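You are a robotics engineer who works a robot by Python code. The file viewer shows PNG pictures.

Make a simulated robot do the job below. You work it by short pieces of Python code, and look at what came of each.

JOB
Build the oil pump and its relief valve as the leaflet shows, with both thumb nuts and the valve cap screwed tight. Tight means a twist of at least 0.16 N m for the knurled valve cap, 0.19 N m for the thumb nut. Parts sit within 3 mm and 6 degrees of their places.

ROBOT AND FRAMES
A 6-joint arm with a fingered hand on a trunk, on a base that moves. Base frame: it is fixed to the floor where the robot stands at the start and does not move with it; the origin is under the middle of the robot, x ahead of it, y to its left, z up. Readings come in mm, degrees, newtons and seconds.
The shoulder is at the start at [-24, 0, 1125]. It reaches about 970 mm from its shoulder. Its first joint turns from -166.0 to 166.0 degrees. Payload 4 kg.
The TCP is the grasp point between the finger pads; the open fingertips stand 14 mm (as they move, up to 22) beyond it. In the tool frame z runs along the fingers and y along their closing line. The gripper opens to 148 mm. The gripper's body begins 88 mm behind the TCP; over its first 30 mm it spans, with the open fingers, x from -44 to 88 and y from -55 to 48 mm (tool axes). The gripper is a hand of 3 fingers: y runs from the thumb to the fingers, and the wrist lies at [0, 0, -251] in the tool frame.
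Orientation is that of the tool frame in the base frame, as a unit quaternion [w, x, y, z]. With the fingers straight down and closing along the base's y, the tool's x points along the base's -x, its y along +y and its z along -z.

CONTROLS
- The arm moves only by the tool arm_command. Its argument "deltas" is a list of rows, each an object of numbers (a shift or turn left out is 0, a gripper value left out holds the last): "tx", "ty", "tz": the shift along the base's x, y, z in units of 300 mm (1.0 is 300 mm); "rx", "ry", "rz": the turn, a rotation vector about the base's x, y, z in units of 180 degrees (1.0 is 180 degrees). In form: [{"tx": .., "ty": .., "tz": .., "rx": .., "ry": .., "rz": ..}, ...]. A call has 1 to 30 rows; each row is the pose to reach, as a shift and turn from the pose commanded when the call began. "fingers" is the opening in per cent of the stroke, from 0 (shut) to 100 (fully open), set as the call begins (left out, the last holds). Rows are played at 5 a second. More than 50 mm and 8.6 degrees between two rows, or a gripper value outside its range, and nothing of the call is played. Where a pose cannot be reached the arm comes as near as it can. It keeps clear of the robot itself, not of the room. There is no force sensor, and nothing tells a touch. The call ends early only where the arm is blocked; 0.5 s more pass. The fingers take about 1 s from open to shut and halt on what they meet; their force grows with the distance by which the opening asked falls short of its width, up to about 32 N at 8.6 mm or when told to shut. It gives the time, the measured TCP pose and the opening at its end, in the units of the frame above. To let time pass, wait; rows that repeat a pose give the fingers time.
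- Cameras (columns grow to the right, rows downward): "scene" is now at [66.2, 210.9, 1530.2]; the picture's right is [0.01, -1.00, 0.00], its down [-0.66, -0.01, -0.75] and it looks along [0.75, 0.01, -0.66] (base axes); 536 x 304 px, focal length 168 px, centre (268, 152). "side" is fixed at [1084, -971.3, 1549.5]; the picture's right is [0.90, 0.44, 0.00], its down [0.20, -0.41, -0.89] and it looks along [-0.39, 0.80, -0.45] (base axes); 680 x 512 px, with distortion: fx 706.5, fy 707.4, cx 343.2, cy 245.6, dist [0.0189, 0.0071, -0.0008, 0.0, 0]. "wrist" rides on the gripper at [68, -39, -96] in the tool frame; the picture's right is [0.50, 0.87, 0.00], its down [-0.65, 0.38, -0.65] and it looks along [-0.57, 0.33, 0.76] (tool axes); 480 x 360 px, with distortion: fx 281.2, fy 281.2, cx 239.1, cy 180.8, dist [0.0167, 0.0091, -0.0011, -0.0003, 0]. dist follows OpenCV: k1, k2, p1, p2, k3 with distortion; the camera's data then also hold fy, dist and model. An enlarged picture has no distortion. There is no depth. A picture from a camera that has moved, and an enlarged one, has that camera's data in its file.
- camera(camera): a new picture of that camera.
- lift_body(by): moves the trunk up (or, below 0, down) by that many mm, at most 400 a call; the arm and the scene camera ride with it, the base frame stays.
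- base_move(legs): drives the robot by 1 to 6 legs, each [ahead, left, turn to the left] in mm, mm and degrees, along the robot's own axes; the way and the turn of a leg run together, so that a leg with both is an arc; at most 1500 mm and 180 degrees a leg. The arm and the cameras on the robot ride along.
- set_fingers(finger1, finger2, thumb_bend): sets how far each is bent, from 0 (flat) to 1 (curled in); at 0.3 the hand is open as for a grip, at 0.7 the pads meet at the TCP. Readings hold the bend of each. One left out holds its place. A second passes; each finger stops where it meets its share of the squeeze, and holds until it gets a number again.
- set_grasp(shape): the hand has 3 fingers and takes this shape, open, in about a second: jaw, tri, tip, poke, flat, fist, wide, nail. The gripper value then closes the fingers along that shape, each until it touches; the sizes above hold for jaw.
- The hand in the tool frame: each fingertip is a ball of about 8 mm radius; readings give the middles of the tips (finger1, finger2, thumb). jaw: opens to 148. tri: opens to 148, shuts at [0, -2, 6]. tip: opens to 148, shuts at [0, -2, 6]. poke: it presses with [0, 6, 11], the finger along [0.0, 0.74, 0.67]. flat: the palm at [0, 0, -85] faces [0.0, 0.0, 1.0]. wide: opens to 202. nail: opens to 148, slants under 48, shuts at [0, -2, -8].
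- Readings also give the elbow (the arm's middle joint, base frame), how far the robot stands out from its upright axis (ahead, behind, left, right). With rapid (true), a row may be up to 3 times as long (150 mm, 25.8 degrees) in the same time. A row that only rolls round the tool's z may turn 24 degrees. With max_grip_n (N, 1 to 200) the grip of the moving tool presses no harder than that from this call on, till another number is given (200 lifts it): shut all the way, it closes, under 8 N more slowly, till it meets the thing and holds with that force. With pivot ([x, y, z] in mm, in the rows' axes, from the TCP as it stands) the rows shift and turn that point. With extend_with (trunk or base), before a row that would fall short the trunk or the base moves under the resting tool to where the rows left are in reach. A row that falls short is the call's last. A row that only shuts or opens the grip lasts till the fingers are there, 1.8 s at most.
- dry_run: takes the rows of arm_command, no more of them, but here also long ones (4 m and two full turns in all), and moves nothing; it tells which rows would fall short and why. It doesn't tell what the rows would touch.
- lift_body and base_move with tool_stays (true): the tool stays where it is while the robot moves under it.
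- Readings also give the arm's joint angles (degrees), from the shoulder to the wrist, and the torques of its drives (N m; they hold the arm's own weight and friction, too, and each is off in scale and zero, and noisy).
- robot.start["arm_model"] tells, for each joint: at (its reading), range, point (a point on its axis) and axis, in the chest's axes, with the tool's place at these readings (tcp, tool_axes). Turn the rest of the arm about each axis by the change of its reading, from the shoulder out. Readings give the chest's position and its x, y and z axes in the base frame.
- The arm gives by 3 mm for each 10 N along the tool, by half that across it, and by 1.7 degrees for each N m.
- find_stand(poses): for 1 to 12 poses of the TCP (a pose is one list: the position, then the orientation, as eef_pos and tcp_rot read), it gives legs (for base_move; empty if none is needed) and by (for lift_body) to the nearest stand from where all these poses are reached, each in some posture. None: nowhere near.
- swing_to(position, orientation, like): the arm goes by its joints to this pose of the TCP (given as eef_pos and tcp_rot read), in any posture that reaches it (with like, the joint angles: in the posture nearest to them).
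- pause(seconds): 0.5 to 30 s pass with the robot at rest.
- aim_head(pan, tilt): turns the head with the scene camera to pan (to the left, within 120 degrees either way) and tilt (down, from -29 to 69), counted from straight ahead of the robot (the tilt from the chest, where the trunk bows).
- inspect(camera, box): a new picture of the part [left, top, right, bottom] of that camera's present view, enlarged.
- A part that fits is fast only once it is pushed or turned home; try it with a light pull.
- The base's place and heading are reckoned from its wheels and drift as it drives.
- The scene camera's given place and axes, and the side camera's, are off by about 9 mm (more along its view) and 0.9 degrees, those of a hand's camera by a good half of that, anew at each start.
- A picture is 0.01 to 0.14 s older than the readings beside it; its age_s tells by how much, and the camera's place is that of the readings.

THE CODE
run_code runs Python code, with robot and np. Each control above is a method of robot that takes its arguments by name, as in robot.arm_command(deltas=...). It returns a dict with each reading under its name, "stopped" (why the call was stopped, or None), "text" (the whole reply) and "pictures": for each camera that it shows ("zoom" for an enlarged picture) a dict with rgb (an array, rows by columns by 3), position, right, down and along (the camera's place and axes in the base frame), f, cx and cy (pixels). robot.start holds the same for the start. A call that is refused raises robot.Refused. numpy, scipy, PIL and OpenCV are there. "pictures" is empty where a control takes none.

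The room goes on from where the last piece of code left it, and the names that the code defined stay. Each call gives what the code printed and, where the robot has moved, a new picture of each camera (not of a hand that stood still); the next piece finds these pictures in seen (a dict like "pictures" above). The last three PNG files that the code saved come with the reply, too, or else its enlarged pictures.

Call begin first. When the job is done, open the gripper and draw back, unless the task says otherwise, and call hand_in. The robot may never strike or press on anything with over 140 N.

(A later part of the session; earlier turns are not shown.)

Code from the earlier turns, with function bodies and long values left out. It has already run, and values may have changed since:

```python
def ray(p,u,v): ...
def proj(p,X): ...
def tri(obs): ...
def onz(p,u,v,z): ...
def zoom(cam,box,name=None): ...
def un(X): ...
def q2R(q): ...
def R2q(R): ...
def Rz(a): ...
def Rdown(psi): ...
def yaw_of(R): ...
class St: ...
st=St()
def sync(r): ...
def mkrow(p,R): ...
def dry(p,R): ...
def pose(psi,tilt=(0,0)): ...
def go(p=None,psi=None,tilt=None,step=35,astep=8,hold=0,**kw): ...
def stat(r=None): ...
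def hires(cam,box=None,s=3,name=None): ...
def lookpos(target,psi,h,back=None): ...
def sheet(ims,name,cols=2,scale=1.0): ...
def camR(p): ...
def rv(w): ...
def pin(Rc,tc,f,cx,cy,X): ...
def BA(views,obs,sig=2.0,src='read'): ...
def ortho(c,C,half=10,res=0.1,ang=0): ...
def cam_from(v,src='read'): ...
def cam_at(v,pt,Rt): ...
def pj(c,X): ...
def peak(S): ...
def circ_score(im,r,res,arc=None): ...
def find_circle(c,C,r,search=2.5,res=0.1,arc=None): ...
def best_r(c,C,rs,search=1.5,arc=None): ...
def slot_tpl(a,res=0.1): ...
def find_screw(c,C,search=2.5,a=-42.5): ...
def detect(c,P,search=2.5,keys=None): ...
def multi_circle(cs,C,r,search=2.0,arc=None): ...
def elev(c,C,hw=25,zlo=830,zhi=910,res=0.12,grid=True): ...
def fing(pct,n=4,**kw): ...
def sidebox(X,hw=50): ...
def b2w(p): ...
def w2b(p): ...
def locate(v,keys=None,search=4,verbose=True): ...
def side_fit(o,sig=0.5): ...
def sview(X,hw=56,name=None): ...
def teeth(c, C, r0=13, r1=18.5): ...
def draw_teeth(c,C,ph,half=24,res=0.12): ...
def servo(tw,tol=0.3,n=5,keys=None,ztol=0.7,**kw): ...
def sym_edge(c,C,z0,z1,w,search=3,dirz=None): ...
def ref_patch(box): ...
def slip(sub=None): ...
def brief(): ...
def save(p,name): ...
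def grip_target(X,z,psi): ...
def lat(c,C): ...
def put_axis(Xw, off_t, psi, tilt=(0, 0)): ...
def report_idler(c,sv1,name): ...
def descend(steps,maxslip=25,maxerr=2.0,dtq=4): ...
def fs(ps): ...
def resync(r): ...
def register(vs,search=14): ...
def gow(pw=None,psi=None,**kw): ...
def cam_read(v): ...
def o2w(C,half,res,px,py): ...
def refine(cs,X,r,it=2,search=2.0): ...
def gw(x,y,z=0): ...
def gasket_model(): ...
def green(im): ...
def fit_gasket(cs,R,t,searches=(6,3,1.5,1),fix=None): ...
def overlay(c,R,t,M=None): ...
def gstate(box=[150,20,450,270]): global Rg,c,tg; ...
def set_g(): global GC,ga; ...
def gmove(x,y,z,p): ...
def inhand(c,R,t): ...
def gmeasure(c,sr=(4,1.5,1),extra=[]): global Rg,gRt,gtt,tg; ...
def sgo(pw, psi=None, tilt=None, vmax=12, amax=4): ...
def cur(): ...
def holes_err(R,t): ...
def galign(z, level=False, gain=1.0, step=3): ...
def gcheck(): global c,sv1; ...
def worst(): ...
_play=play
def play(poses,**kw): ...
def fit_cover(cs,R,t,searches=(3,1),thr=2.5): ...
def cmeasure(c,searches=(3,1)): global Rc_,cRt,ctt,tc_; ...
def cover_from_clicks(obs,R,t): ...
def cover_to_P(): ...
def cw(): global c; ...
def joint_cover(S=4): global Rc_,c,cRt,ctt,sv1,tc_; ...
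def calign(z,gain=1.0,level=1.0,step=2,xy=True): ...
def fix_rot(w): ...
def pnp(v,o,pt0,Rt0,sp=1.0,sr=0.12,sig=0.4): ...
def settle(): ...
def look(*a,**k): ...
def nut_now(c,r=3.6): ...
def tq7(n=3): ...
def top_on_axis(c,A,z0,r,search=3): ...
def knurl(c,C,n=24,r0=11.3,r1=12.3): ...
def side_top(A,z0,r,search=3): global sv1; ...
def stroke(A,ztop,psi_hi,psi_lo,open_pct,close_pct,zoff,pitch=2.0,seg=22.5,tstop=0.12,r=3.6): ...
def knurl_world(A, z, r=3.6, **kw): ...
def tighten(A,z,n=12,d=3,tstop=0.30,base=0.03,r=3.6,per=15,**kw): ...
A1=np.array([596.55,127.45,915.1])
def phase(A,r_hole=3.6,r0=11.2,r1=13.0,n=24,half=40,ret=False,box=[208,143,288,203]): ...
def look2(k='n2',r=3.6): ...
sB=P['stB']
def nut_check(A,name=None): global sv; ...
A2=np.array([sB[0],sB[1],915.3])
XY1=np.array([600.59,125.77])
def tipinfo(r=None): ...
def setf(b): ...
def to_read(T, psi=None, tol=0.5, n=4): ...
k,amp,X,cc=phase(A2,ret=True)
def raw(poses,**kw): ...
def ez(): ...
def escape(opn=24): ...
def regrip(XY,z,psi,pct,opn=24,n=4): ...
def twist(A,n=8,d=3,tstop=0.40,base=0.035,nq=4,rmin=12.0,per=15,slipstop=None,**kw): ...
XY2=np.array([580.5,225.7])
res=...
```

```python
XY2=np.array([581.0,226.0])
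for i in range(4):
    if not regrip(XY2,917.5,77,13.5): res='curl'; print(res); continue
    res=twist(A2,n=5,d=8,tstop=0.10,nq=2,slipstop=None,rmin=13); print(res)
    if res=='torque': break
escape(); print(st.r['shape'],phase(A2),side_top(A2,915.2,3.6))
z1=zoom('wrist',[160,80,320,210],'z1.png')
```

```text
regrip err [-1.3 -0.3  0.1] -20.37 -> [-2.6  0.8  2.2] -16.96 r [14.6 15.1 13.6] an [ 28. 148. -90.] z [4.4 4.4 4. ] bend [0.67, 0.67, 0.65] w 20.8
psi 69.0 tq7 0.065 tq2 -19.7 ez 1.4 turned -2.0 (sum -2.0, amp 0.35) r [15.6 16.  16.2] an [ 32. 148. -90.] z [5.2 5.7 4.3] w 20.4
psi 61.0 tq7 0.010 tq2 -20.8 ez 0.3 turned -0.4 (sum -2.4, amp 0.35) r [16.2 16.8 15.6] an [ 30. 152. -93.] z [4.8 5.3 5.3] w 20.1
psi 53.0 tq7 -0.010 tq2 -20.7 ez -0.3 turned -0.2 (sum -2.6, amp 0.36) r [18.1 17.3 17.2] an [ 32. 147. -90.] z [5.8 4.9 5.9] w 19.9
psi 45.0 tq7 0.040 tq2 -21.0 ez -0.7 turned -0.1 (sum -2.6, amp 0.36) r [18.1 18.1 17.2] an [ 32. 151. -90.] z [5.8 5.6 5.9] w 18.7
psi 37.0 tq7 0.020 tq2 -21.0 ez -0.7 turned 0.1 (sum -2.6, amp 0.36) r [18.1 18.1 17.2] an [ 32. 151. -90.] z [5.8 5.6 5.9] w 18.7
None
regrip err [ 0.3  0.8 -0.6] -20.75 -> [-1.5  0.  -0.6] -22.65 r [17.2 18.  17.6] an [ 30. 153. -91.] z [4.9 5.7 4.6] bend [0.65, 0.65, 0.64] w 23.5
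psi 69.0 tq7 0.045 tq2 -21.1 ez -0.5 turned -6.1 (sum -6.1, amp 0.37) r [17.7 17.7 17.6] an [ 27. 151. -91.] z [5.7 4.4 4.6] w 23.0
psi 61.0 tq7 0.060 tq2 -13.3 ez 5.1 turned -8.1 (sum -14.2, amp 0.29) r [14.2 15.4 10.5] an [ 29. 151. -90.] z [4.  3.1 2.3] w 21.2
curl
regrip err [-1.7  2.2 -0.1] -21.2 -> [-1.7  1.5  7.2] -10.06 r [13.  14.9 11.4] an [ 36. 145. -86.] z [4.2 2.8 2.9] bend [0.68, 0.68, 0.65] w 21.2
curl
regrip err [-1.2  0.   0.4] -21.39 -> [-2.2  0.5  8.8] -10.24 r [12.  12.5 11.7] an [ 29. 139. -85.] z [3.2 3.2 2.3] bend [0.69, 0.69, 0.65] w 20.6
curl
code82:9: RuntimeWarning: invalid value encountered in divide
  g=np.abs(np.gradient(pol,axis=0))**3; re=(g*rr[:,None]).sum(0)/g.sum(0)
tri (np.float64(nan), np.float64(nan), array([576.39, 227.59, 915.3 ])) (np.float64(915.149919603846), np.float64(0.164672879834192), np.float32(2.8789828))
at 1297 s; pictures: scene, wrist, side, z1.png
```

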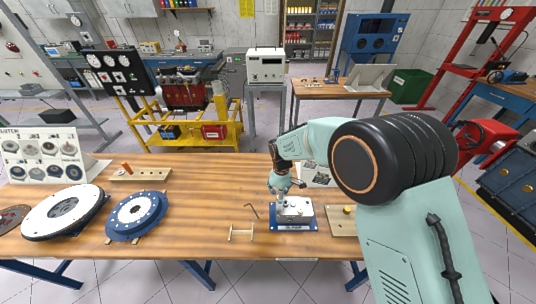

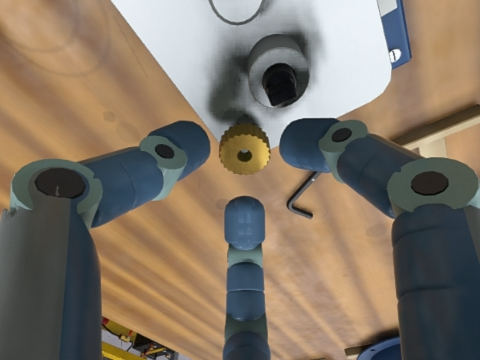

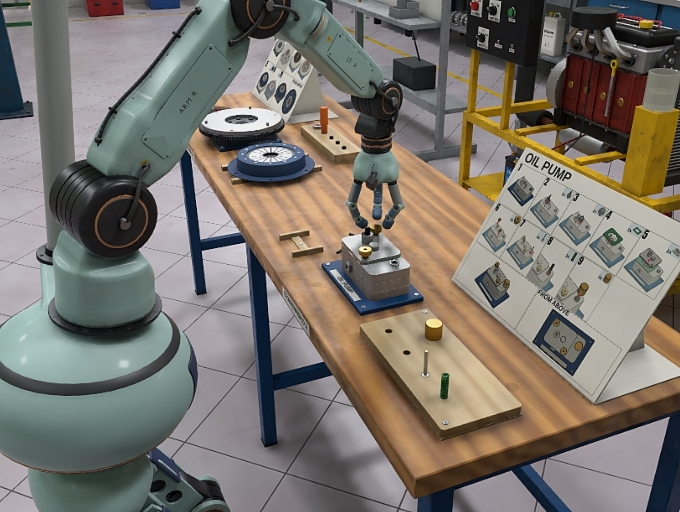

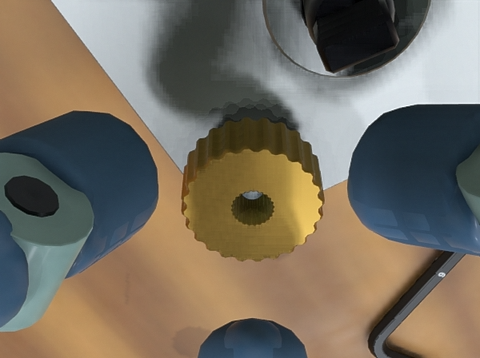

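```python
def centre(A,zt,psi,XY=None,n=5,tol=0.5,ztol=0.45,r=3.6):
    if XY is not None:
        go(np.r_[XY,max(zt+4,st.p[2])],psi=psi,step=6); go(np.r_[XY,zt+2.5],step=5,hold=1)
    for i in range(n):
        k,amp,X,cc=phase(A,r_hole=r,ret=True); e=np.r_[(X-cc['tool'][0])[:2],zt-st.r['eef_pos'][2]]
        if np.linalg.norm(e[:2])<tol and abs(e[2])<ztol: break
        if i<n-1: go(st.p+e*0.8,hold=1)
    print('centre',i,e.round(2),'cmd',st.p.round(1),'tq2',st.r['joint torques'][1],'phase %.1f'%k)
def grip(pct,n=4,**kw):
    raw([(st.p,st.psi,st.tilt)]*n,fingers=float(pct),**kw); print('grip z %.1f ez %.1f'%(st.r['eef_pos'][2],ez()),st.r['joint torques'][1],tipinfo()); return ez()<3
A2=np.array([sB[0],sB[1],915.3])
centre(A2,914.7,77,XY2)
if grip(12): print(twist(A2,n=8,d=5,tstop=0.25,nq=2,rmin=11.5))
z1=zoom('wrist',[160,80,320,210],'z1.png'); sv=sview(A2,26,'s.png')
escape(); print(phase(A2),side_top(A2,915.2,3.6))
```

```text
centre 2 [-0.26 -0.41 -0.3 ] cmd [580.6 226.5 915. ] tq2 -20.75 phase 7.5
grip z 915.6 ez 0.6 -15.44 r [14.5 15.9 14.9] an [ 28. 149. -91.] z [4.9 3.9 4.8] bend [0.67, 0.67, 0.65] w 19.2
psi 72.0 tq7 0.025 tq2 -19.9 ez -1.4 turned 1.1 (sum 1.1, amp 0.37) r [16.4 15.5 16.1] an [ 33. 147. -89.] z [6.1 4.9 5.5] w 18.6
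psi 67.0 tq7 0.040 tq2 -18.1 ez 0.5 turned -6.3 (sum -5.2, amp 0.34) r [16.8 16.8 15.9] an [ 28. 147. -89.] z [6.  5.5 6.4] w 17.1
psi 62.0 tq7 0.085 tq2 -19.2 ez -1.2 turned -4.4 (sum -9.6, amp 0.34) r [16.8 16.4 16.2] an [ 28. 150. -91.] z [6.  5.4 4.8] w 18.8
psi 57.0 tq7 0.025 tq2 -19.7 ez -0.7 turned -5.0 (sum -14.6, amp 0.35) r [17.2 16.4 16.1] an [ 30. 150. -88.] z [6.2 5.4 6.4] w 17.4
psi 52.0 tq7 0.020 tq2 -18.5 ez -2.1 turned -5.9 (sum -20.5, amp 0.37) r [15.9 16.4 16.1] an [ 28. 150. -88.] z [6.5 5.4 6.4] w 16.3
psi 47.0 tq7 0.000 tq2 -19.8 ez -1.5 turned -3.4 (sum -23.9, amp 0.36) r [16.8 17.3 16. ] an [ 27. 151. -90.] z [5.7 5.7 4.5] w 19.1
psi 42.0 tq7 -0.005 tq2 -18.4 ez -0.8 turned -5.5 (sum -29.5, amp 0.37) r [15.5 16.1 16.2] an [ 29. 150. -89.] z [5.9 5.6 6.6] w 15.9
psi 37.0 tq7 0.055 tq2 -19.7 ez -0.6 turned -5.2 (sum -34.6, amp 0.36) r [15.6 16.1 14.9] an [ 30. 150. -88.] z [6.6 5.6 6.2] w 15.5
None
(np.float64(13.008853464026235), np.float64(0.35422605670244883), array([576.64, 226.63, 915.3 ])) (np.float64(915.3420745706394), np.float64(0.03240364938604553), np.float32(4.416474))
at 1314 s; pictures: scene, wrist, side, z1.png, s.png
```

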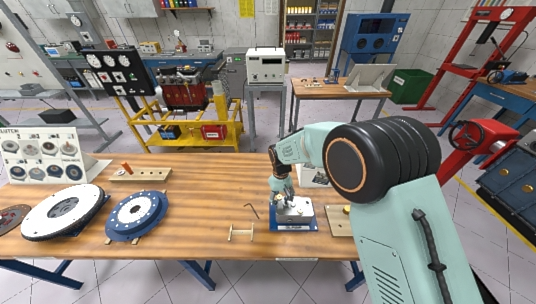

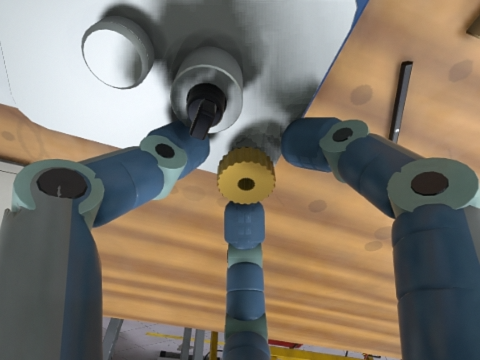

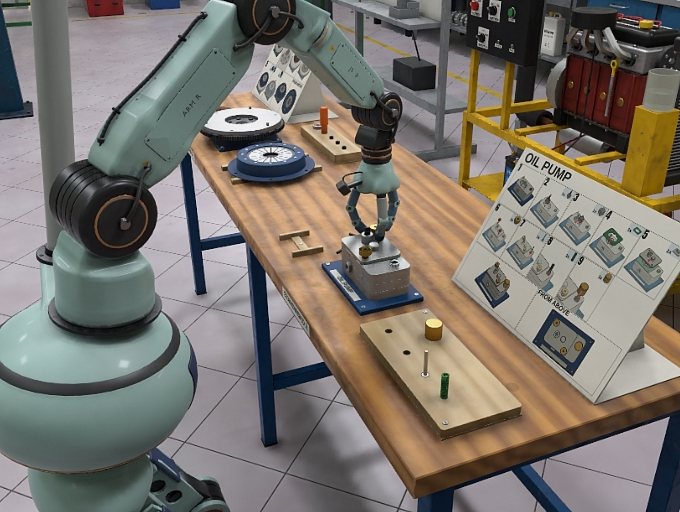

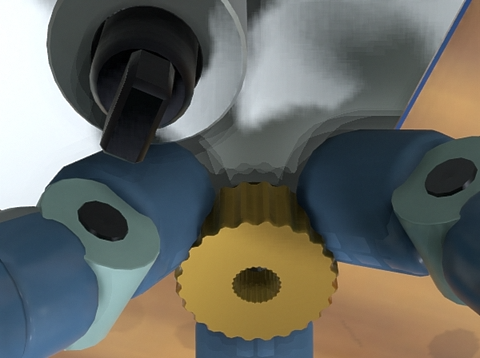

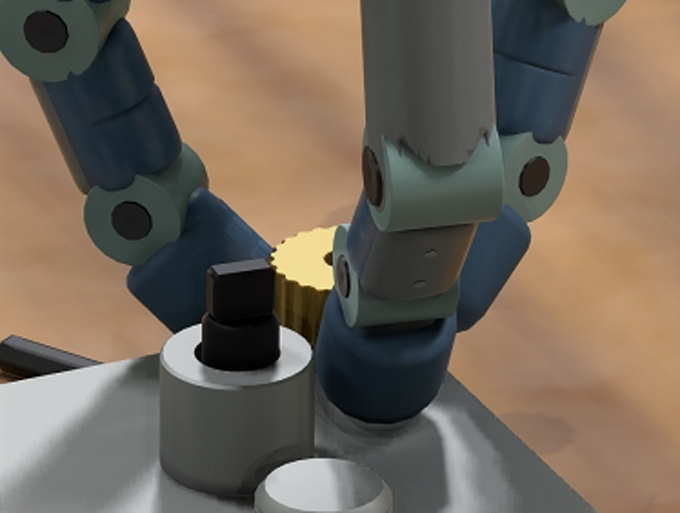

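```python
XY2=np.array([580.6,226.3])
for i in range(2):
    centre(A2,916.4,77,XY2)
    if grip(8,n=6,max_grip_n=13.): res=twist(A2,n=5,d=8,tstop=0.25,nq=2,rmin=11.5); print(res)
    escape()
print(phase(A2),side_top(A2,915.2,3.6))
z1=zoom('wrist',[160,80,320,210],'z1.png')
```

```text
centre 3 [-0.34  0.22  0.  ] cmd [580.3 226.6 917.8] tq2 -20.87 phase 13.4
grip z 917.0 ez -0.8 -22.16 r [17.  18.1 16.3] an [ 31. 150. -89.] z [5.7 4.9 5.2] bend [0.65, 0.65, 0.64] w 21.7
psi 69.0 tq7 0.055 tq2 -23.8 ez -0.3 turned -4.0 (sum -4.0, amp 0.36) r [18.9 16.6 16.3] an [ 28. 146. -89.] z [5.  4.7 5.2] w 21.6
psi 61.0 tq7 0.055 tq2 -24.3 ez -0.1 turned -9.1 (sum -13.1, amp 0.34) r [17.7 17.  16.3] an [ 32. 150. -89.] z [4.8 4.9 5.2] w 21.2
psi 53.0 tq7 0.060 tq2 -24.7 ez 0.0 turned -8.5 (sum -21.6, amp 0.36) r [17.7 17.  16.3] an [ 32. 150. -89.] z [4.8 4.9 5.2] w 21.2
psi 45.0 tq7 0.030 tq2 -23.3 ez -0.4 turned -7.2 (sum -28.8, amp 0.36) r [18.5 17.  16.3] an [ 26. 150. -89.] z [4.9 4.9 5.2] w 21.3
psi 37.0 tq7 0.055 tq2 -23.2 ez -0.3 turned -7.6 (sum -36.4, amp 0.37) r [18.5 17.  17.9] an [ 26. 150. -91.] z [4.9 4.9 4.5] w 21.3
None
centre 4 [-0.46  0.    0.5 ] cmd [580.4 227.2 917.5] tq2 -21.04 phase 7.5
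grip z 915.6 ez -1.9 -21.33 r [17.5 17.5 17.1] an [ 30. 151. -90.] z [4.6 4.6 5.1] bend [0.65, 0.66, 0.64] w 21.9
psi 69.0 tq7 0.005 tq2 -21.9 ez -1.7 turned -0.0 (sum -0.0, amp 0.36) r [17.7 16.5 17.1] an [ 26. 149. -90.] z [4.8 4.5 5.1] w 21.7
psi 61.0 tq7 0.055 tq2 -23.9 ez -1.2 turned -9.2 (sum -9.2, amp 0.34) r [17.5 15.6 17.1] an [ 31. 149. -90.] z [4.9 5.3 5.1] w 21.5
psi 53.0 tq7 0.060 tq2 -24.3 ez -1.0 turned -8.0 (sum -17.3, amp 0.36) r [17.5 15.6 17.1] an [ 31. 149. -90.] z [4.9 5.3 5.1] w 21.3
psi 45.0 tq7 0.050 tq2 -22.8 ez -1.3 turned -8.1 (sum -25.4, amp 0.37) r [17.5 16.  17.1] an [ 31. 155. -90.] z [4.9 5.4 5.1] w 21.3
psi 37.0 tq7 0.060 tq2 -22.5 ez -1.3 turned -5.2 (sum -30.5, amp 0.37) r [16.5 16.1 17.1] an [ 27. 152. -90.] z [4.8 5.3 5.1] w 21.6
None
(np.float64(6.884303537981655), np.float64(0.3563831700584193), array([576.41, 226.73, 915.3 ])) (np.float64(915.2175609964789), np.float64(0.023211892248134934), np.float32(4.9685273))
at 1343 s; pictures: scene, wrist, side, z1.png
```

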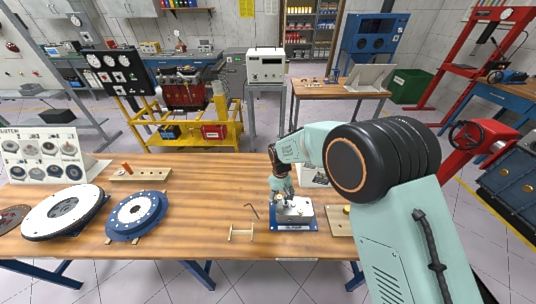

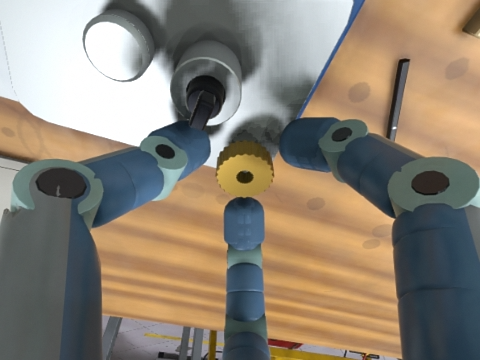

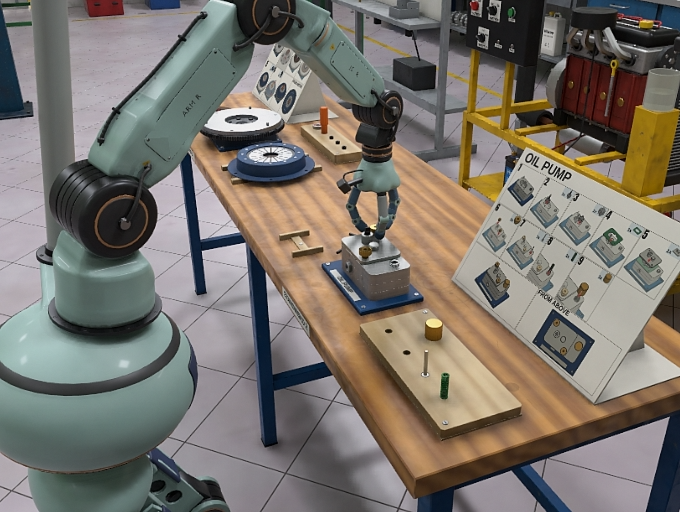

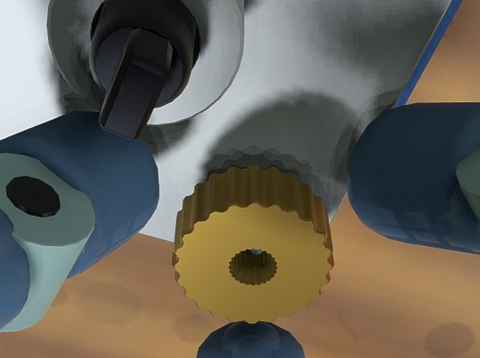

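```python
A2[2]=915.2
for i in range(3):
    centre(A2,916.3,77,XY2); res=None
    if grip(8,n=6,max_grip_n=16.): res=twist(A2,n=8,d=5,tstop=0.14,nq=2,rmin=11.5); print(res)
    if res=='torque': break
    escape()
print(phase(A2),side_top(A2,915.2,3.6))
z1=zoom('wrist',[160,80,320,210],'z1.png')
```

```text
centre 3 [-0.25  0.28 -0.2 ] cmd [581.2 226.  917.1] tq2 -20.59 phase 7.2
grip z 914.6 ez -2.5 -23.68 r [16.2 17.2 15.2] an [ 29. 154. -91.] z [5.2 3.3 4.3] bend [0.66, 0.66, 0.64] w 22.2
psi 72.0 tq7 0.000 tq2 -24.3 ez -2.3 turned -0.3 (sum -0.3, amp 0.38) r [15.5 16.9 15.2] an [ 22. 147. -91.] z [4.7 3.8 4.3] w 21.5
psi 67.0 tq7 0.005 tq2 -24.1 ez -2.1 turned -1.3 (sum -1.6, amp 0.35) r [16.  15.5 15.2] an [ 28. 145. -88.] z [5.5 4.4 4.2] w 20.8
psi 62.0 tq7 0.080 tq2 -24.5 ez -1.4 turned -5.4 (sum -7.0, amp 0.34) r [15.4 16.6 15.2] an [ 28. 152. -88.] z [4.7 4.  4.2] w 20.6
psi 57.0 tq7 0.115 tq2 -23.5 ez -0.4 turned -6.7 (sum -13.7, amp 0.33) r [14.6 15.3 14.2] an [ 35. 158. -88.] z [4.1 3.9 3.2] w 19.9
psi 52.0 tq7 0.070 tq2 -22.3 ez -0.3 turned -0.4 (sum -14.1, amp 0.33) r [14.5 14.5 14.2] an [ 27. 151. -88.] z [4.  3.3 3.2] w 19.1
psi 47.0 tq7 0.085 tq2 -21.8 ez -0.8 turned -0.9 (sum -15.0, amp 0.35) r [14.  13.2 14.2] an [ 26. 152. -88.] z [3.9 3.5 3.2] w 18.9
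psi 42.0 tq7 0.105 tq2 -22.0 ez -0.8 turned -6.5 (sum -21.5, amp 0.36) r [14.  13.2 14.2] an [ 26. 152. -88.] z [3.9 3.5 3.2] w 18.9
psi 37.0 tq7 0.115 tq2 -22.5 ez -0.8 turned -5.1 (sum -26.6, amp 0.36) r [14.9 13.2 14.2] an [ 28. 152. -88.] z [3.9 3.5 3.2] w 18.9
None
centre 4 [-0.   -0.58 -1.  ] cmd [579.7 225.9 917.8] tq2 -20.75 phase 13.0
grip z 916.8 ez -1.0 -21.88 r [16.1 16.6 16.3] an [ 34. 152. -90.] z [4.8 4.9 4.9] bend [0.66, 0.66, 0.65] w 19.8
psi 72.0 tq7 0.045 tq2 -21.1 ez -1.0 turned 0.0 (sum 0.0, amp 0.44) r [17.  16.6 16.3] an [ 28. 148. -90.] z [5.1 4.7 4.9] w 19.8
psi 67.0 tq7 0.110 tq2 -20.4 ez -1.9 turned -1.2 (sum -1.1, amp 0.35) r [16.5 16.6 16.3] an [ 24. 148. -90.] z [5.1 4.7 4.9] w 20.2
psi 62.0 tq7 0.165 tq2 -20.2 ez -1.9 turned -6.6 (sum -7.7, amp 0.34) r [16.3 15.4 16.3] an [ 31. 152. -90.] z [4.8 5.  4.9] w 20.1
psi 57.0 tq7 0.135 tq2 -20.5 ez -1.5 turned -7.3 (sum -15.0, amp 0.34) r [16.3 16.4 16.3] an [ 31. 154. -90.] z [4.8 5.7 4.9] w 19.8
psi 52.0 tq7 0.175 tq2 -20.1 ez -1.5 turned -3.2 (sum -18.2, amp 0.37) r [16.3 16.8 16.3] an [ 31. 150. -90.] z [4.8 5.6 4.9] w 19.8
psi 47.0 tq7 0.140 tq2 -20.6 ez -1.4 turned -4.2 (sum -22.5, amp 0.36) r [16.3 16.8 16.3] an [ 31. 150. -90.] z [4.8 5.6 4.9] w 19.8
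psi 42.0 tq7 0.170 tq2 -20.6 ez -1.4 turned -4.5 (sum -27.0, amp 0.37) r [16.3 16.8 16.3] an [ 31. 150. -90.] z [4.8 5.6 4.9] w 19.8
psi 37.0 tq7 0.180 tq2 -20.0 ez -1.5 turned -5.4 (sum -32.4, amp 0.36) r [16.3 16.8 16.3] an [ 31. 150. -90.] z [4.8 5.6 4.9] w 20.2
torque
(np.float64(10.743175059488713), np.float64(0.3649366562884275), array([576.72, 227.5 , 915.2 ])) (np.float64(915.0679953962671), np.float64(0.0025323424208786496), np.float32(2.1429129))
at 1374 s; pictures: scene, wrist, side, z1.png
```

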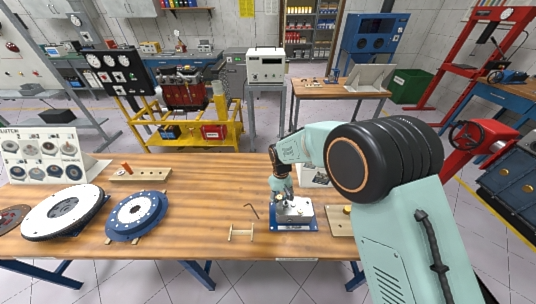

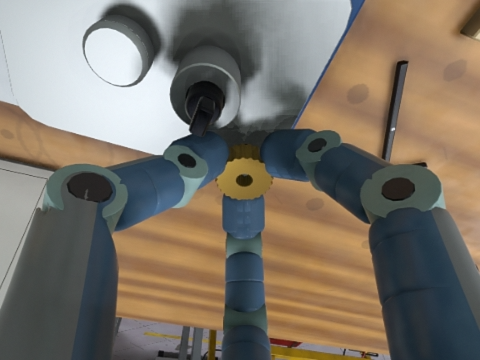

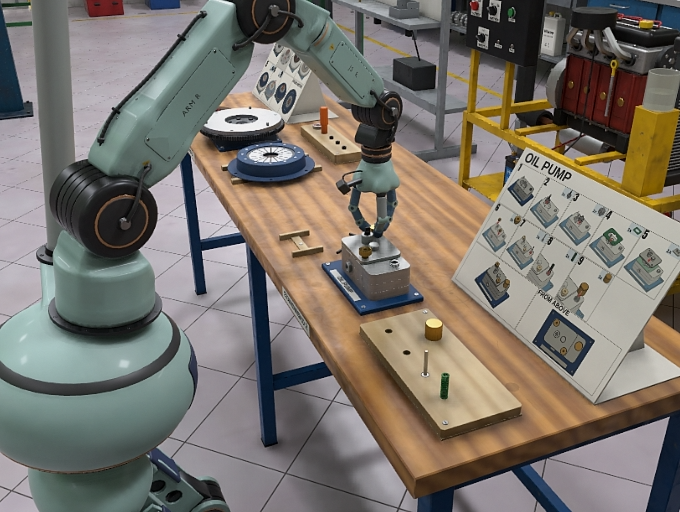

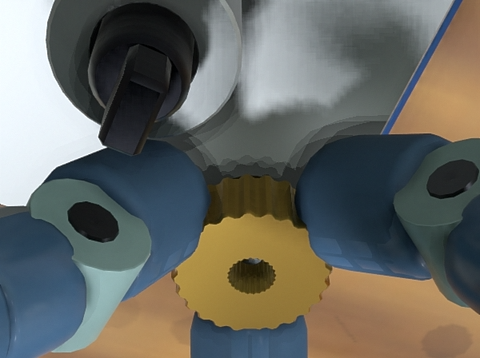

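```python
escape(); A2[2]=915.1
for i in range(2):
    centre(A2,916.4,77,XY2); res=None
    if grip(8,n=6,max_grip_n=18.): res=twist(A2,n=8,d=5,tstop=0.26,nq=4,rmin=11.5); print(res)
    escape()
    if res=='torque': break
print(phase(A2),side_top(A2,915.2,3.6))
z1=zoom('wrist',[160,80,320,210],'z1.png')
```

```text
centre 2 [ 0.4  -0.01  0.  ] cmd [580.4 225.6 918.1] tq2 -20.66 phase 11.6
grip z 915.3 ez -2.8 -22.42 r [17.4 16.1 17.3] an [ 31. 152. -91.] z [5.2 6.  4.6] bend [0.65, 0.65, 0.64] w 20.8
psi 72.0 tq7 0.028 tq2 -22.4 ez -2.8 turned -0.3 (sum -0.3, amp 0.43) r [17.3 16.  17.3] an [ 28. 150. -91.] z [5.1 4.8 4.6] w 20.8
psi 67.0 tq7 0.125 tq2 -22.5 ez -2.9 turned -0.7 (sum -1.0, amp 0.35) r [16.7 16.5 16.4] an [ 27. 148. -90.] z [5.2 5.  4.6] w 21.2
psi 62.0 tq7 0.092 tq2 -19.6 ez -1.4 turned -4.2 (sum -5.2, amp 0.33) r [14.4 14.7 13.6] an [ 30. 154. -90.] z [3.8 3.9 4.2] w 20.0
psi 57.0 tq7 0.050 tq2 -19.8 ez -1.1 turned 0.2 (sum -5.0, amp 0.30) r [13.7 14.1 13.6] an [ 25. 150. -90.] z [4.2 4.  4.2] w 19.9
psi 52.0 tq7 0.175 tq2 -19.7 ez -1.6 turned -0.8 (sum -5.8, amp 0.31) r [14.  12.9 13.6] an [ 26. 147. -90.] z [4.1 4.  4.2] w 19.1
psi 47.0 tq7 0.190 tq2 -19.1 ez -1.7 turned -6.4 (sum -12.3, amp 0.34) r [14.  13.8 13.6] an [ 26. 147. -90.] z [4.1 3.8 4.2] w 19.1
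psi 42.0 tq7 0.045 tq2 -20.0 ez -0.7 turned -6.2 (sum -18.5, amp 0.31) r [15.5 13.8  9.3] an [  28. -166.  -91.] z [5.8 2.9 3.2] w 17.4
curl
centre 4 [0.36 0.43 0.1 ] cmd [579.9 226.2 916.9] tq2 -21.56 phase 8.5
grip z 916.1 ez -0.8 -23.09 r [17.2 17.9 16.8] an [ 26. 149. -91.] z [5.3 5.1 5.2] bend [0.66, 0.66, 0.64] w 23.1
psi 72.0 tq7 0.135 tq2 -23.8 ez -1.4 turned -0.7 (sum -0.7, amp 0.38) r [17.1 18.  18.4] an [ 26. 148. -89.] z [5.3 5.5 5.7] w 22.5
psi 67.0 tq7 0.232 tq2 -24.2 ez -1.2 turned -4.6 (sum -5.3, amp 0.34) r [16.1 16.1 18.4] an [ 28. 152. -89.] z [4.7 5.1 5.7] w 22.6
psi 62.0 tq7 0.233 tq2 -24.3 ez -1.1 turned -5.0 (sum -10.3, amp 0.34) r [16.1 16.1 18.4] an [ 28. 152. -89.] z [4.7 5.1 5.7] w 22.5
psi 57.0 tq7 0.273 tq2 -23.6 ez -1.0 turned -4.1 (sum -14.4, amp 0.34) r [16.1 16.1 18.4] an [ 28. 152. -89.] z [4.7 5.1 5.7] w 22.4
psi 52.0 tq7 0.110 tq2 -24.0 ez -0.5 turned 0.4 (sum -14.0, amp 0.36) r [17.7 16.7 14.7] an [  29. -171.  -91.] z [6.  2.8 3.8] w 20.6
psi 47.0 tq7 -0.115 tq2 -23.3 ez 0.2 turned 1.0 (sum -12.9, amp 0.29) r [18.9 16.4 14.7] an [ 15. 177. -91.] z [5.  4.4 3.8] w 21.4
psi 42.0 tq7 0.020 tq2 -22.8 ez 0.6 turned -0.2 (sum -13.2, amp 0.35) r [17.6 15.7 13.9] an [ 17. 175. -90.] z [4.7 4.9 4.3] w 21.4
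psi 37.0 tq7 0.100 tq2 -23.3 ez 0.3 turned -0.4 (sum -13.6, amp 0.34) r [17.6 16.5 13.9] an [ 17. 171. -90.] z [4.7 3.4 4.3] w 20.9
None
(np.float64(9.779619469238568), np.float64(0.35907393816918365), array([576.8 , 227.12, 915.1 ])) (np.float64(915.0434416410048), np.float64(0.05406512234852328), np.float32(3.1933131))
at 1423 s; pictures: scene, wrist, side, z1.png
```

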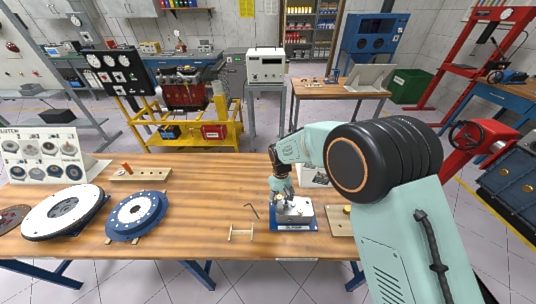

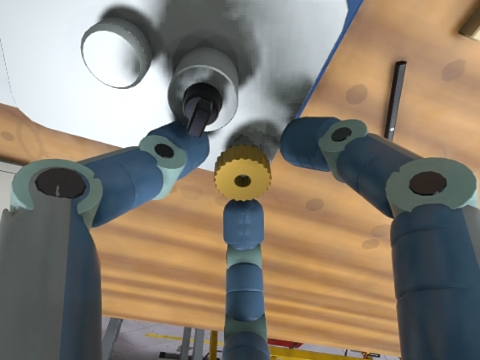

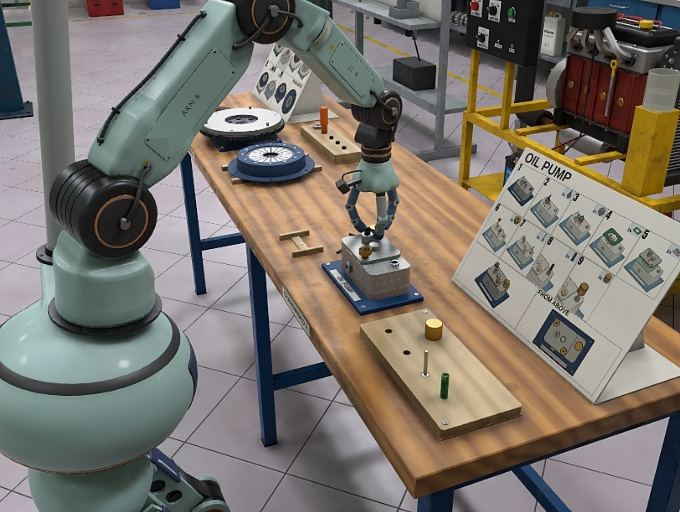

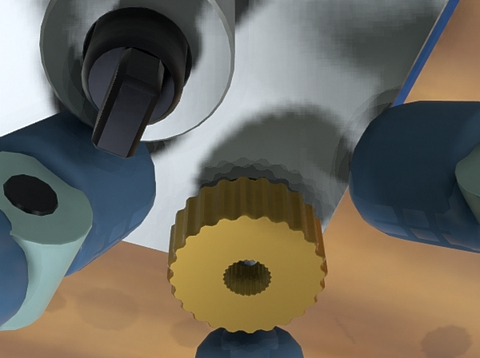

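```python
def twist(A,n=8,d=3,tstop=0.40,base=0.035,nq=4,rmin=12.0,per=15,amax=12,ds=None,**kw):
    k0=phase(A,**kw)[0]; tot=0
    for d in (ds or [d]*n):
        m=int(np.ceil(d/6)); raw([(st.p,st.psi-d*k/m,st.tilt) for k in range(1,m+1)])
        t=[st.r['joint torques']]
        def fs():
            T=np.array(st.r['fingertips']); an=np.degrees(np.arctan2(T[:,1],T[:,0]))
            return T,np.hypot(T[:,0],T[:,1]),an,np.abs((an-[30,150,-90]+180)%360-180).max()
        for j in range(nq-1):
            if ez()>3.5 or fs()[3]>amax: break
            settle(); t.append(st.r['joint torques'])
        t7=[a[6] for a in t]; t=np.mean(t,0); k,amp,X=phase(A,**kw); dk=(k-k0+d*0.5+per/2)%per-per/2-d*0.5; k0=k; tot+=dk
        T,rr,an,dev=fs()
        print('psi %.1f tq7 %.3f %s tq2 %.1f ez %.1f turned %.1f (sum %.1f, amp %.2f) r %s an %s z %s w %s'%(st.psi,t[6],t7,t[1],ez(),dk,tot,amp,rr.round(1),an.round(0),T[:,2],st.r['grip_width']))
        if t[6]-base>tstop: return 'torque'
        if rr.min()<rmin or ez()>3.5 or dev>amax: return 'curl'
    return None
for i in range(3):
    centre(A2,916.2,72,XY2); res=None
    if grip(8,n=6,max_grip_n=20.): res=twist(A2,ds=[7,4,4,4,4,4,4],tstop=0.27,nq=4,rmin=11.5); print(res)
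    escape(); print(phase(A2)[0])
    if res=='torque': break
print(phase(A2),side_top(A2,915.2,3.6),tq7(6))
z1=zoom('wrist',[160,80,320,210],'z1.png')
```

```text
centre 4 [ 0.64 -0.51  0.7 ] cmd [579.8 226.6 917.8] tq2 -20.57 phase 10.3
grip z 914.2 ez -3.6 -23.1 r [15.8 17.2 16.9] an [ 29. 151. -90.] z [5.6 4.  4.5] bend [0.66, 0.66, 0.64] w 23.7
psi 65.0 tq7 0.098 [0.08, 0.09, 0.1, 0.12] tq2 -25.2 ez -1.7 turned -0.4 (sum -0.4, amp 0.35) r [16.6 15.5 18.4] an [ 26. 149. -89.] z [5.  4.  4.7] w 23.7
psi 61.0 tq7 0.185 [0.22, 0.16, 0.17, 0.19] tq2 -25.2 ez -1.6 turned -0.7 (sum -1.1, amp 0.34) r [16.5 17.5 18.4] an [ 24. 152. -89.] z [5.2 4.2 4.7] w 23.7
psi 57.0 tq7 0.275 [0.28, 0.26, 0.3, 0.26] tq2 -24.4 ez -1.3 turned -0.7 (sum -1.8, amp 0.34) r [16.4 17.  18.4] an [ 21. 153. -89.] z [5.1 4.9 4.7] w 23.1
psi 53.0 tq7 0.265 [0.28, 0.24, 0.27, 0.27] tq2 -24.4 ez -1.2 turned -5.3 (sum -7.1, amp 0.35) r [17.5 16.7 18.4] an [ 29. 151. -89.] z [4.6 4.9 4.7] w 23.2
psi 49.0 tq7 0.268 [0.28, 0.24, 0.28, 0.27] tq2 -24.5 ez -1.2 turned -3.8 (sum -10.9, amp 0.37) r [15.7 18.  18.4] an [ 26. 153. -89.] z [5.2 4.5 4.7] w 23.3
psi 45.0 tq7 0.280 [0.31, 0.26, 0.27, 0.28] tq2 -24.4 ez -1.2 turned -2.3 (sum -13.2, amp 0.36) r [15.7 18.  18.4] an [ 26. 153. -89.] z [5.2 4.5 4.7] w 23.3
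psi 41.0 tq7 0.300 [0.26, 0.29, 0.32, 0.33] tq2 -24.5 ez -1.2 turned -3.5 (sum -16.7, amp 0.36) r [15.7 18.  18.4] an [ 26. 153. -89.] z [5.2 4.5 4.7] w 23.3
None
9.537475452001352
centre 3 [0.06 0.49 0.2 ] cmd [580.3 226.1 917.5] tq2 -21.18 phase 9.9
grip z 915.5 ez -2.0 -24.61 r [16.8 17.6 17.2] an [ 26. 152. -90.] z [5.2 5.3 4.9] bend [0.66, 0.65, 0.64] w 23.6
psi 65.0 tq7 0.120 [0.13, 0.09, 0.13, 0.13] tq2 -24.3 ez -1.1 turned -0.9 (sum -0.9, amp 0.34) r [15.8 18.9 16.6] an [ 25. 167. -91.] z [5.3 4.9 3.9] w 23.1
curl
9.579980417229237
centre 4 [0.21 1.12 0.3 ] cmd [580.  225.4 917.3] tq2 -21.18 phase 9.8
grip z 914.9 ez -2.4 -22.84 r [16.7 17.1 17.5] an [ 28. 147. -90.] z [4.3 4.6 4.7] bend [0.66, 0.65, 0.64] w 23.6
psi 65.0 tq7 0.085 [0.07, 0.1] tq2 -23.8 ez -2.2 turned -0.4 (sum -0.4, amp 0.34) r [16.3 18.2 17.5] an [ 24. 168. -90.] z [4.2 5.2 4.7] w 23.1
curl
9.311069270794832
(np.float64(9.318374283867346), np.float64(0.34361630696114587), array([576.94, 226.44, 915.1 ])) (np.float64(915.0374797874065), np.float64(0.06583451776866911), np.float32(7.614647)) [ -0.69 -20.77   0.17  -5.63   0.01   0.03   0.02]
at 1468 s; pictures: scene, wrist, side, z1.png
```

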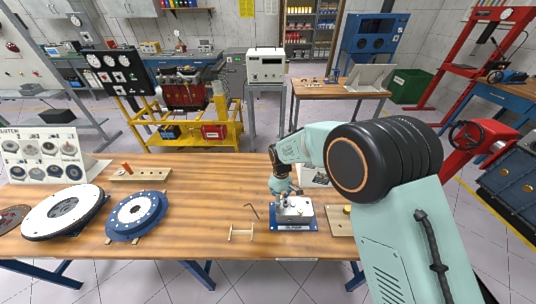

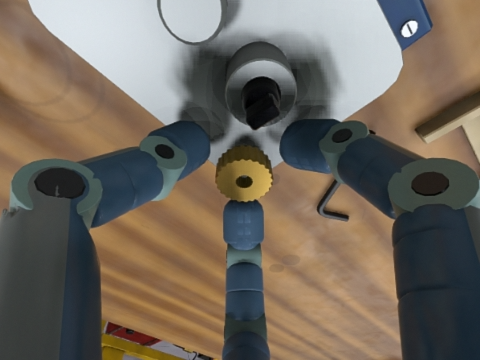

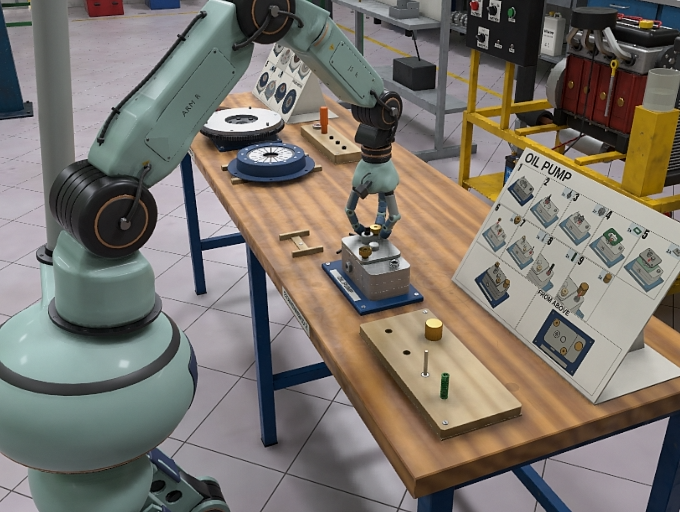

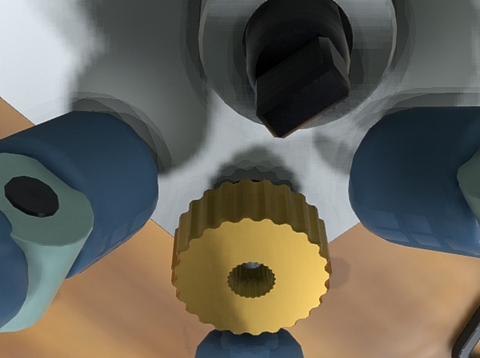

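```python
for p0 in (76,68,62):
    centre(A2,916.0,p0,XY2); res=None
    if grip(8,n=6,max_grip_n=21.): res=twist(A2,ds=[6,4,4,4,4,3],tstop=0.285,nq=4,rmin=11.5); print(res)
    escape(); print(phase(A2)[0])
    if res in ('torque',None): break
print(side_top(A2,915.2,3.6))
go(psi=57); go(st.p+[0,0,12],step=5); go(st.p+[0,0,40],step=15)
sgo([A1[0],A1[1],965],psi=20,vmax=20); sgo([A1[0],A1[1],930],vmax=15)
A1[2]=915.0
centre(A1,916.0,20,XY1)
z1=zoom('wrist',[160,80,320,210],'z1.png')
```

```text
centre 4 [-0.26 -0.15  0.4 ] cmd [580.6 225.9 916.9] tq2 -21.13 phase 9.3
grip z 915.9 ez -1.0 -22.44 r [16.9 17.3 17.3] an [ 27. 149. -89.] z [4.6 4.8 4.9] bend [0.66, 0.66, 0.64] w 23.9
psi 70.0 tq7 0.168 [0.16, 0.14, 0.17, 0.2] tq2 -22.6 ez -0.8 turned -0.8 (sum -0.8, amp 0.36) r [17.9 16.4 17.3] an [ 27. 147. -89.] z [5.5 6.  4.9] w 23.8
psi 66.0 tq7 0.245 [0.28, 0.21] tq2 -22.5 ez -0.8 turned -0.5 (sum -1.3, amp 0.34) r [17.7 17.2 16.8] an [ 26. 170. -90.] z [5.4 4.1 3.9] w 23.7
curl
9.601147600829329
centre 3 [ 0.11  0.26 -0.2 ] cmd [580.7 225.6 917.7] tq2 -20.74 phase 9.9
grip z 914.6 ez -3.1 -23.61 r [16.4 17.5 16.7] an [ 28. 152. -89.] z [5.3 5.8 4.8] bend [0.65, 0.65, 0.64] w 22.5
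psi 62.0 tq7 0.037 [0.06, 0.08, -0.01, 0.02] tq2 -24.1 ez -2.8 turned -0.3 (sum -0.3, amp 0.34) r [17.5 16.7 16.7] an [ 36. 151. -89.] z [5.5 5.  4.8] w 22.3
psi 58.0 tq7 0.028 [0.03, 0.03, 0.03, 0.02] tq2 -24.7 ez -0.8 turned 0.1 (sum -0.1, amp 0.34) r [17.7 17.6 16.7] an [ 30. 151. -89.] z [5.3 5.7 4.8] w 22.0
psi 54.0 tq7 0.115 [0.11, 0.12, 0.12, 0.11] tq2 -23.8 ez -0.6 turned -0.2 (sum -0.3, amp 0.36) r [17.3 17.6 16.7] an [ 28. 151. -89.] z [4.7 5.7 4.8] w 22.0
psi 50.0 tq7 0.122 [0.12, 0.12, 0.1, 0.15] tq2 -23.7 ez -0.5 turned -0.5 (sum -0.8, amp 0.37) r [17.  16.3 16.7] an [ 24. 151. -89.] z [4.8 4.9 4.8] w 21.9
psi 46.0 tq7 0.260 [0.28, 0.25, 0.25, 0.26] tq2 -23.5 ez -1.2 turned -0.5 (sum -1.2, amp 0.36) r [17.  16.5 16.7] an [ 24. 153. -89.] z [4.8 4.6 4.8] w 22.0
psi 43.0 tq7 0.302 [0.33, 0.3, 0.3, 0.28] tq2 -23.3 ez -1.0 turned -0.6 (sum -1.8, amp 0.36) r [16.7 16.5 16.7] an [ 30. 153. -89.] z [4.7 4.6 4.8] w 21.9
None
8.708835903923173
(np.float64(915.0488873311087), np.float64(0.014465686003012377), np.float32(7.308428))
centre 2 [ 0.2   0.39 -0.3 ] cmd [600.1 126.7 916.5] tq2 -17.73 phase 7.6
at 1509 s; pictures: scene, wrist, side, z1.png
```

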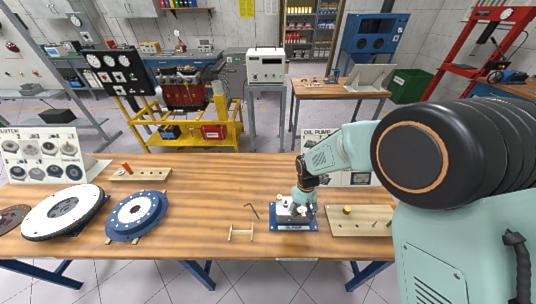

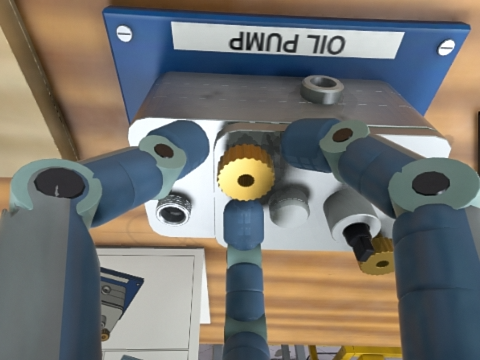

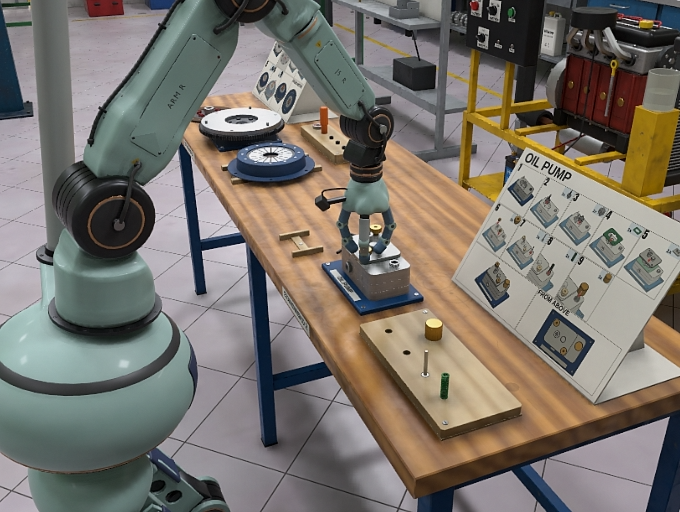

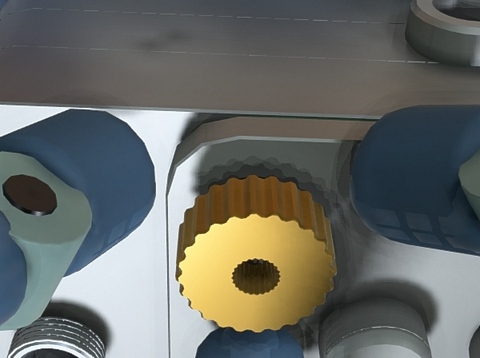

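```python
for p0 in (20,12,4):
    centre(A1,915.9,p0,XY1); res=None
    if grip(8,n=6,max_grip_n=20.): res=twist(A1,ds=[6,4,4,4,4,4,4,4],tstop=0.27,nq=4,rmin=11.5); print(res)
    escape(); print(phase(A1)[0])
    if res in ('torque',): break
print(side_top(A1,915.0,3.6))
z1=zoom('wrist',[160,80,320,210],'z1.png')
```

```text
centre 4 [ 0.15 -0.5   0.  ] cmd [600.5 127.2 916.4] tq2 -17.73 phase 7.7
grip z 914.7 ez -1.7 -19.49 r [17.5 16.2 17.9] an [ 31. 149. -90.] z [5.1 3.9 5.4] bend [0.65, 0.66, 0.63] w 24.6
psi 14.0 tq7 0.120 [0.11, 0.11, 0.14, 0.12] tq2 -20.0 ez -1.5 turned -0.7 (sum -0.7, amp 0.35) r [16.7 17.  17.4] an [ 29. 149. -91.] z [4.9 3.5 4.4] w 23.9
psi 10.0 tq7 0.235 [0.23, 0.23, 0.24, 0.24] tq2 -20.3 ez -1.3 turned -1.9 (sum -2.6, amp 0.35) r [17.5 16.3 17.4] an [ 27. 150. -91.] z [4.7 4.7 4.4] w 23.7
psi 6.0 tq7 0.182 [0.16, 0.2, 0.19, 0.18] tq2 -20.8 ez -1.2 turned -7.3 (sum -9.9, amp 0.35) r [16.8 16.9 17.4] an [ 29. 155. -91.] z [5.9 4.3 4.4] w 24.0
psi 2.0 tq7 0.220 [0.25, 0.18, 0.24, 0.21] tq2 -20.9 ez -2.3 turned -0.8 (sum -10.7, amp 0.33) r [17.2 15.6 17.4] an [ 25. 152. -91.] z [5.3 4.9 4.4] w 23.6
psi -2.0 tq7 0.210 [0.18, 0.22, 0.21, 0.23] tq2 -21.1 ez -2.3 turned -4.8 (sum -15.6, amp 0.34) r [16.7 15.6 17.4] an [ 29. 152. -91.] z [5.  4.9 4.4] w 23.9
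psi -6.0 tq7 0.228 [0.18, 0.23, 0.25, 0.25] tq2 -21.6 ez -2.1 turned -2.8 (sum -18.4, amp 0.35) r [16.7 17.9 17.4] an [ 29. 152. -91.] z [5.  4.8 4.4] w 23.7
psi -10.0 tq7 0.227 [0.21, 0.23, 0.24, 0.23] tq2 -21.2 ez -2.1 turned -3.9 (sum -22.3, amp 0.36) r [16.7 17.9 17.4] an [ 29. 152. -91.] z [5.  4.8 4.4] w 23.8
psi -14.0 tq7 0.255 [0.26, 0.27, 0.24, 0.25] tq2 -21.1 ez -2.2 turned -3.8 (sum -26.1, amp 0.37) r [16.7 17.9 17.4] an [ 29. 152. -91.] z [5.  4.8 4.4] w 23.8
None
12.43811305024564
centre 3 [ 0.03 -0.35  0.2 ] cmd [600.3 127.4 916.9] tq2 -17.39 phase 12.4
grip z 915.4 ez -1.5 -19.03 r [17.4 15.7 17.9] an [ 32. 148. -90.] z [4.4 5.  6. ] bend [0.65, 0.66, 0.64] w 21.1
psi 6.0 tq7 0.010 [0.04, 0.0, -0.01, 0.01] tq2 -18.9 ez -1.4 turned -0.5 (sum -0.5, amp 0.35) r [17.  17.7 17.9] an [ 26. 151. -90.] z [4.4 4.7 6. ] w 20.8
psi 2.0 tq7 0.033 [0.04, 0.0, 0.04, 0.05] tq2 -19.0 ez -1.3 turned -0.2 (sum -0.7, amp 0.34) r [17.6 17.3 16.7] an [ 28. 152. -91.] z [4.9 4.8 5.6] w 21.1
psi -2.0 tq7 0.092 [0.06, 0.09, 0.12, 0.1] tq2 -19.5 ez -1.2 turned -0.1 (sum -0.8, amp 0.34) r [16.9 16.4 18.2] an [ 29. 150. -90.] z [4.7 4.8 4.4] w 21.2
psi -6.0 tq7 0.150 [0.12, 0.12, 0.18, 0.18] tq2 -19.3 ez -1.1 turned 1.1 (sum 0.3, amp 0.35) r [16.9 16.5 18.2] an [ 29. 151. -90.] z [4.7 4.7 5.4] w 20.9
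psi -10.0 tq7 0.247 [0.26, 0.23, 0.24, 0.26] tq2 -19.1 ez -0.8 turned -1.0 (sum -0.7, amp 0.35) r [16.9 16.7 18.2] an [ 29. 153. -90.] z [4.7 4.6 5.4] w 20.7
psi -14.0 tq7 0.295 [0.32, 0.29, 0.28, 0.29] tq2 -19.1 ez -0.7 turned -1.9 (sum -2.6, amp 0.37) r [16.9 16.7 18.2] an [ 29. 153. -90.] z [4.7 4.6 5.4] w 20.6
psi -18.0 tq7 0.260 [0.24, 0.26, 0.26, 0.28] tq2 -17.9 ez -1.0 turned -5.7 (sum -8.3, amp 0.36) r [16.6 16.1 18.2] an [ 28. 155. -90.] z [4.7 5.5 5.4] w 20.7
psi -22.0 tq7 0.273 [0.29, 0.24, 0.3, 0.26] tq2 -17.7 ez -1.0 turned -3.9 (sum -12.1, amp 0.36) r [17.2 17.  18.2] an [ 29. 150. -90.] z [5.4 4.9 5.4] w 20.6
None
1.0388436891305761
centre 4 [-1.1  -0.31  0.7 ] cmd [601.2 126.5 916.6] tq2 -17.83 phase 0.4
grip z 915.2 ez -1.4 -18.82 r [17.7 15.3 17.1] an [ 27. 145. -90.] z [5.4 4.5 5.3] bend [0.65, 0.66, 0.64] w 21.6
psi -2.0 tq7 0.138 [0.1, 0.12, 0.17, 0.16] tq2 -18.7 ez -1.2 turned -1.8 (sum -1.8, amp 0.35) r [18.6 15.3 17.1] an [ 35. 145. -90.] z [5.  4.5 5.3] w 21.5
psi -6.0 tq7 0.130 [0.11, 0.14, 0.12, 0.15] tq2 -18.9 ez -1.7 turned 2.6 (sum 0.8, amp 0.35) r [18.4 15.1 17.1] an [ 29. 150. -90.] z [6.2 4.9 5.3] w 21.6
psi -10.0 tq7 0.122 [0.16, 0.12, 0.11, 0.1] tq2 -18.8 ez -1.5 turned -0.4 (sum 0.4, amp 0.35) r [18.8 14.6 17.1] an [ 28. 151. -90.] z [6.2 5.2 5.3] w 21.4
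psi -14.0 tq7 0.048 [0.06, 0.03, 0.04, 0.06] tq2 -19.2 ez -2.0 turned -0.2 (sum 0.2, amp 0.36) r [18.  16.1 17.1] an [ 29. 147. -90.] z [6.8 5.4 5.3] w 21.3
psi -18.0 tq7 0.115 [0.08, 0.11, 0.13, 0.14] tq2 -19.2 ez -2.0 turned 0.0 (sum 0.3, amp 0.35) r [17.1 16.8 17.1] an [ 27. 143. -90.] z [5.4 4.8 5.3] w 21.4
psi -22.0 tq7 0.240 [0.2, 0.25, 0.25, 0.26] tq2 -18.4 ez -2.2 turned -0.8 (sum -0.5, amp 0.35) r [19.3 16.3 16.2] an [ 28. 149. -92.] z [4.7 4.8 3.3] w 22.0
psi -26.0 tq7 0.278 [0.27, 0.3, 0.27, 0.27] tq2 -19.1 ez -0.8 turned -3.6 (sum -4.1, amp 0.36) r [17.2 16.9 17.3] an [ 33. 149. -91.] z [4.6 5.2 5.7] w 22.1
psi -30.0 tq7 0.305 [0.31, 0.32, 0.3, 0.29] tq2 -18.3 ez -0.9 turned -3.0 (sum -7.2, amp 0.37) r [18.1 16.9 17.3] an [ 28. 149. -91.] z [4.3 5.2 5.7] w 21.9
None
9.310305032423098
(np.float64(914.9053155511498), np.float64(0.008855203778958631), np.float32(4.074092))
at 1583 s; pictures: scene, wrist, side, z1.png
```

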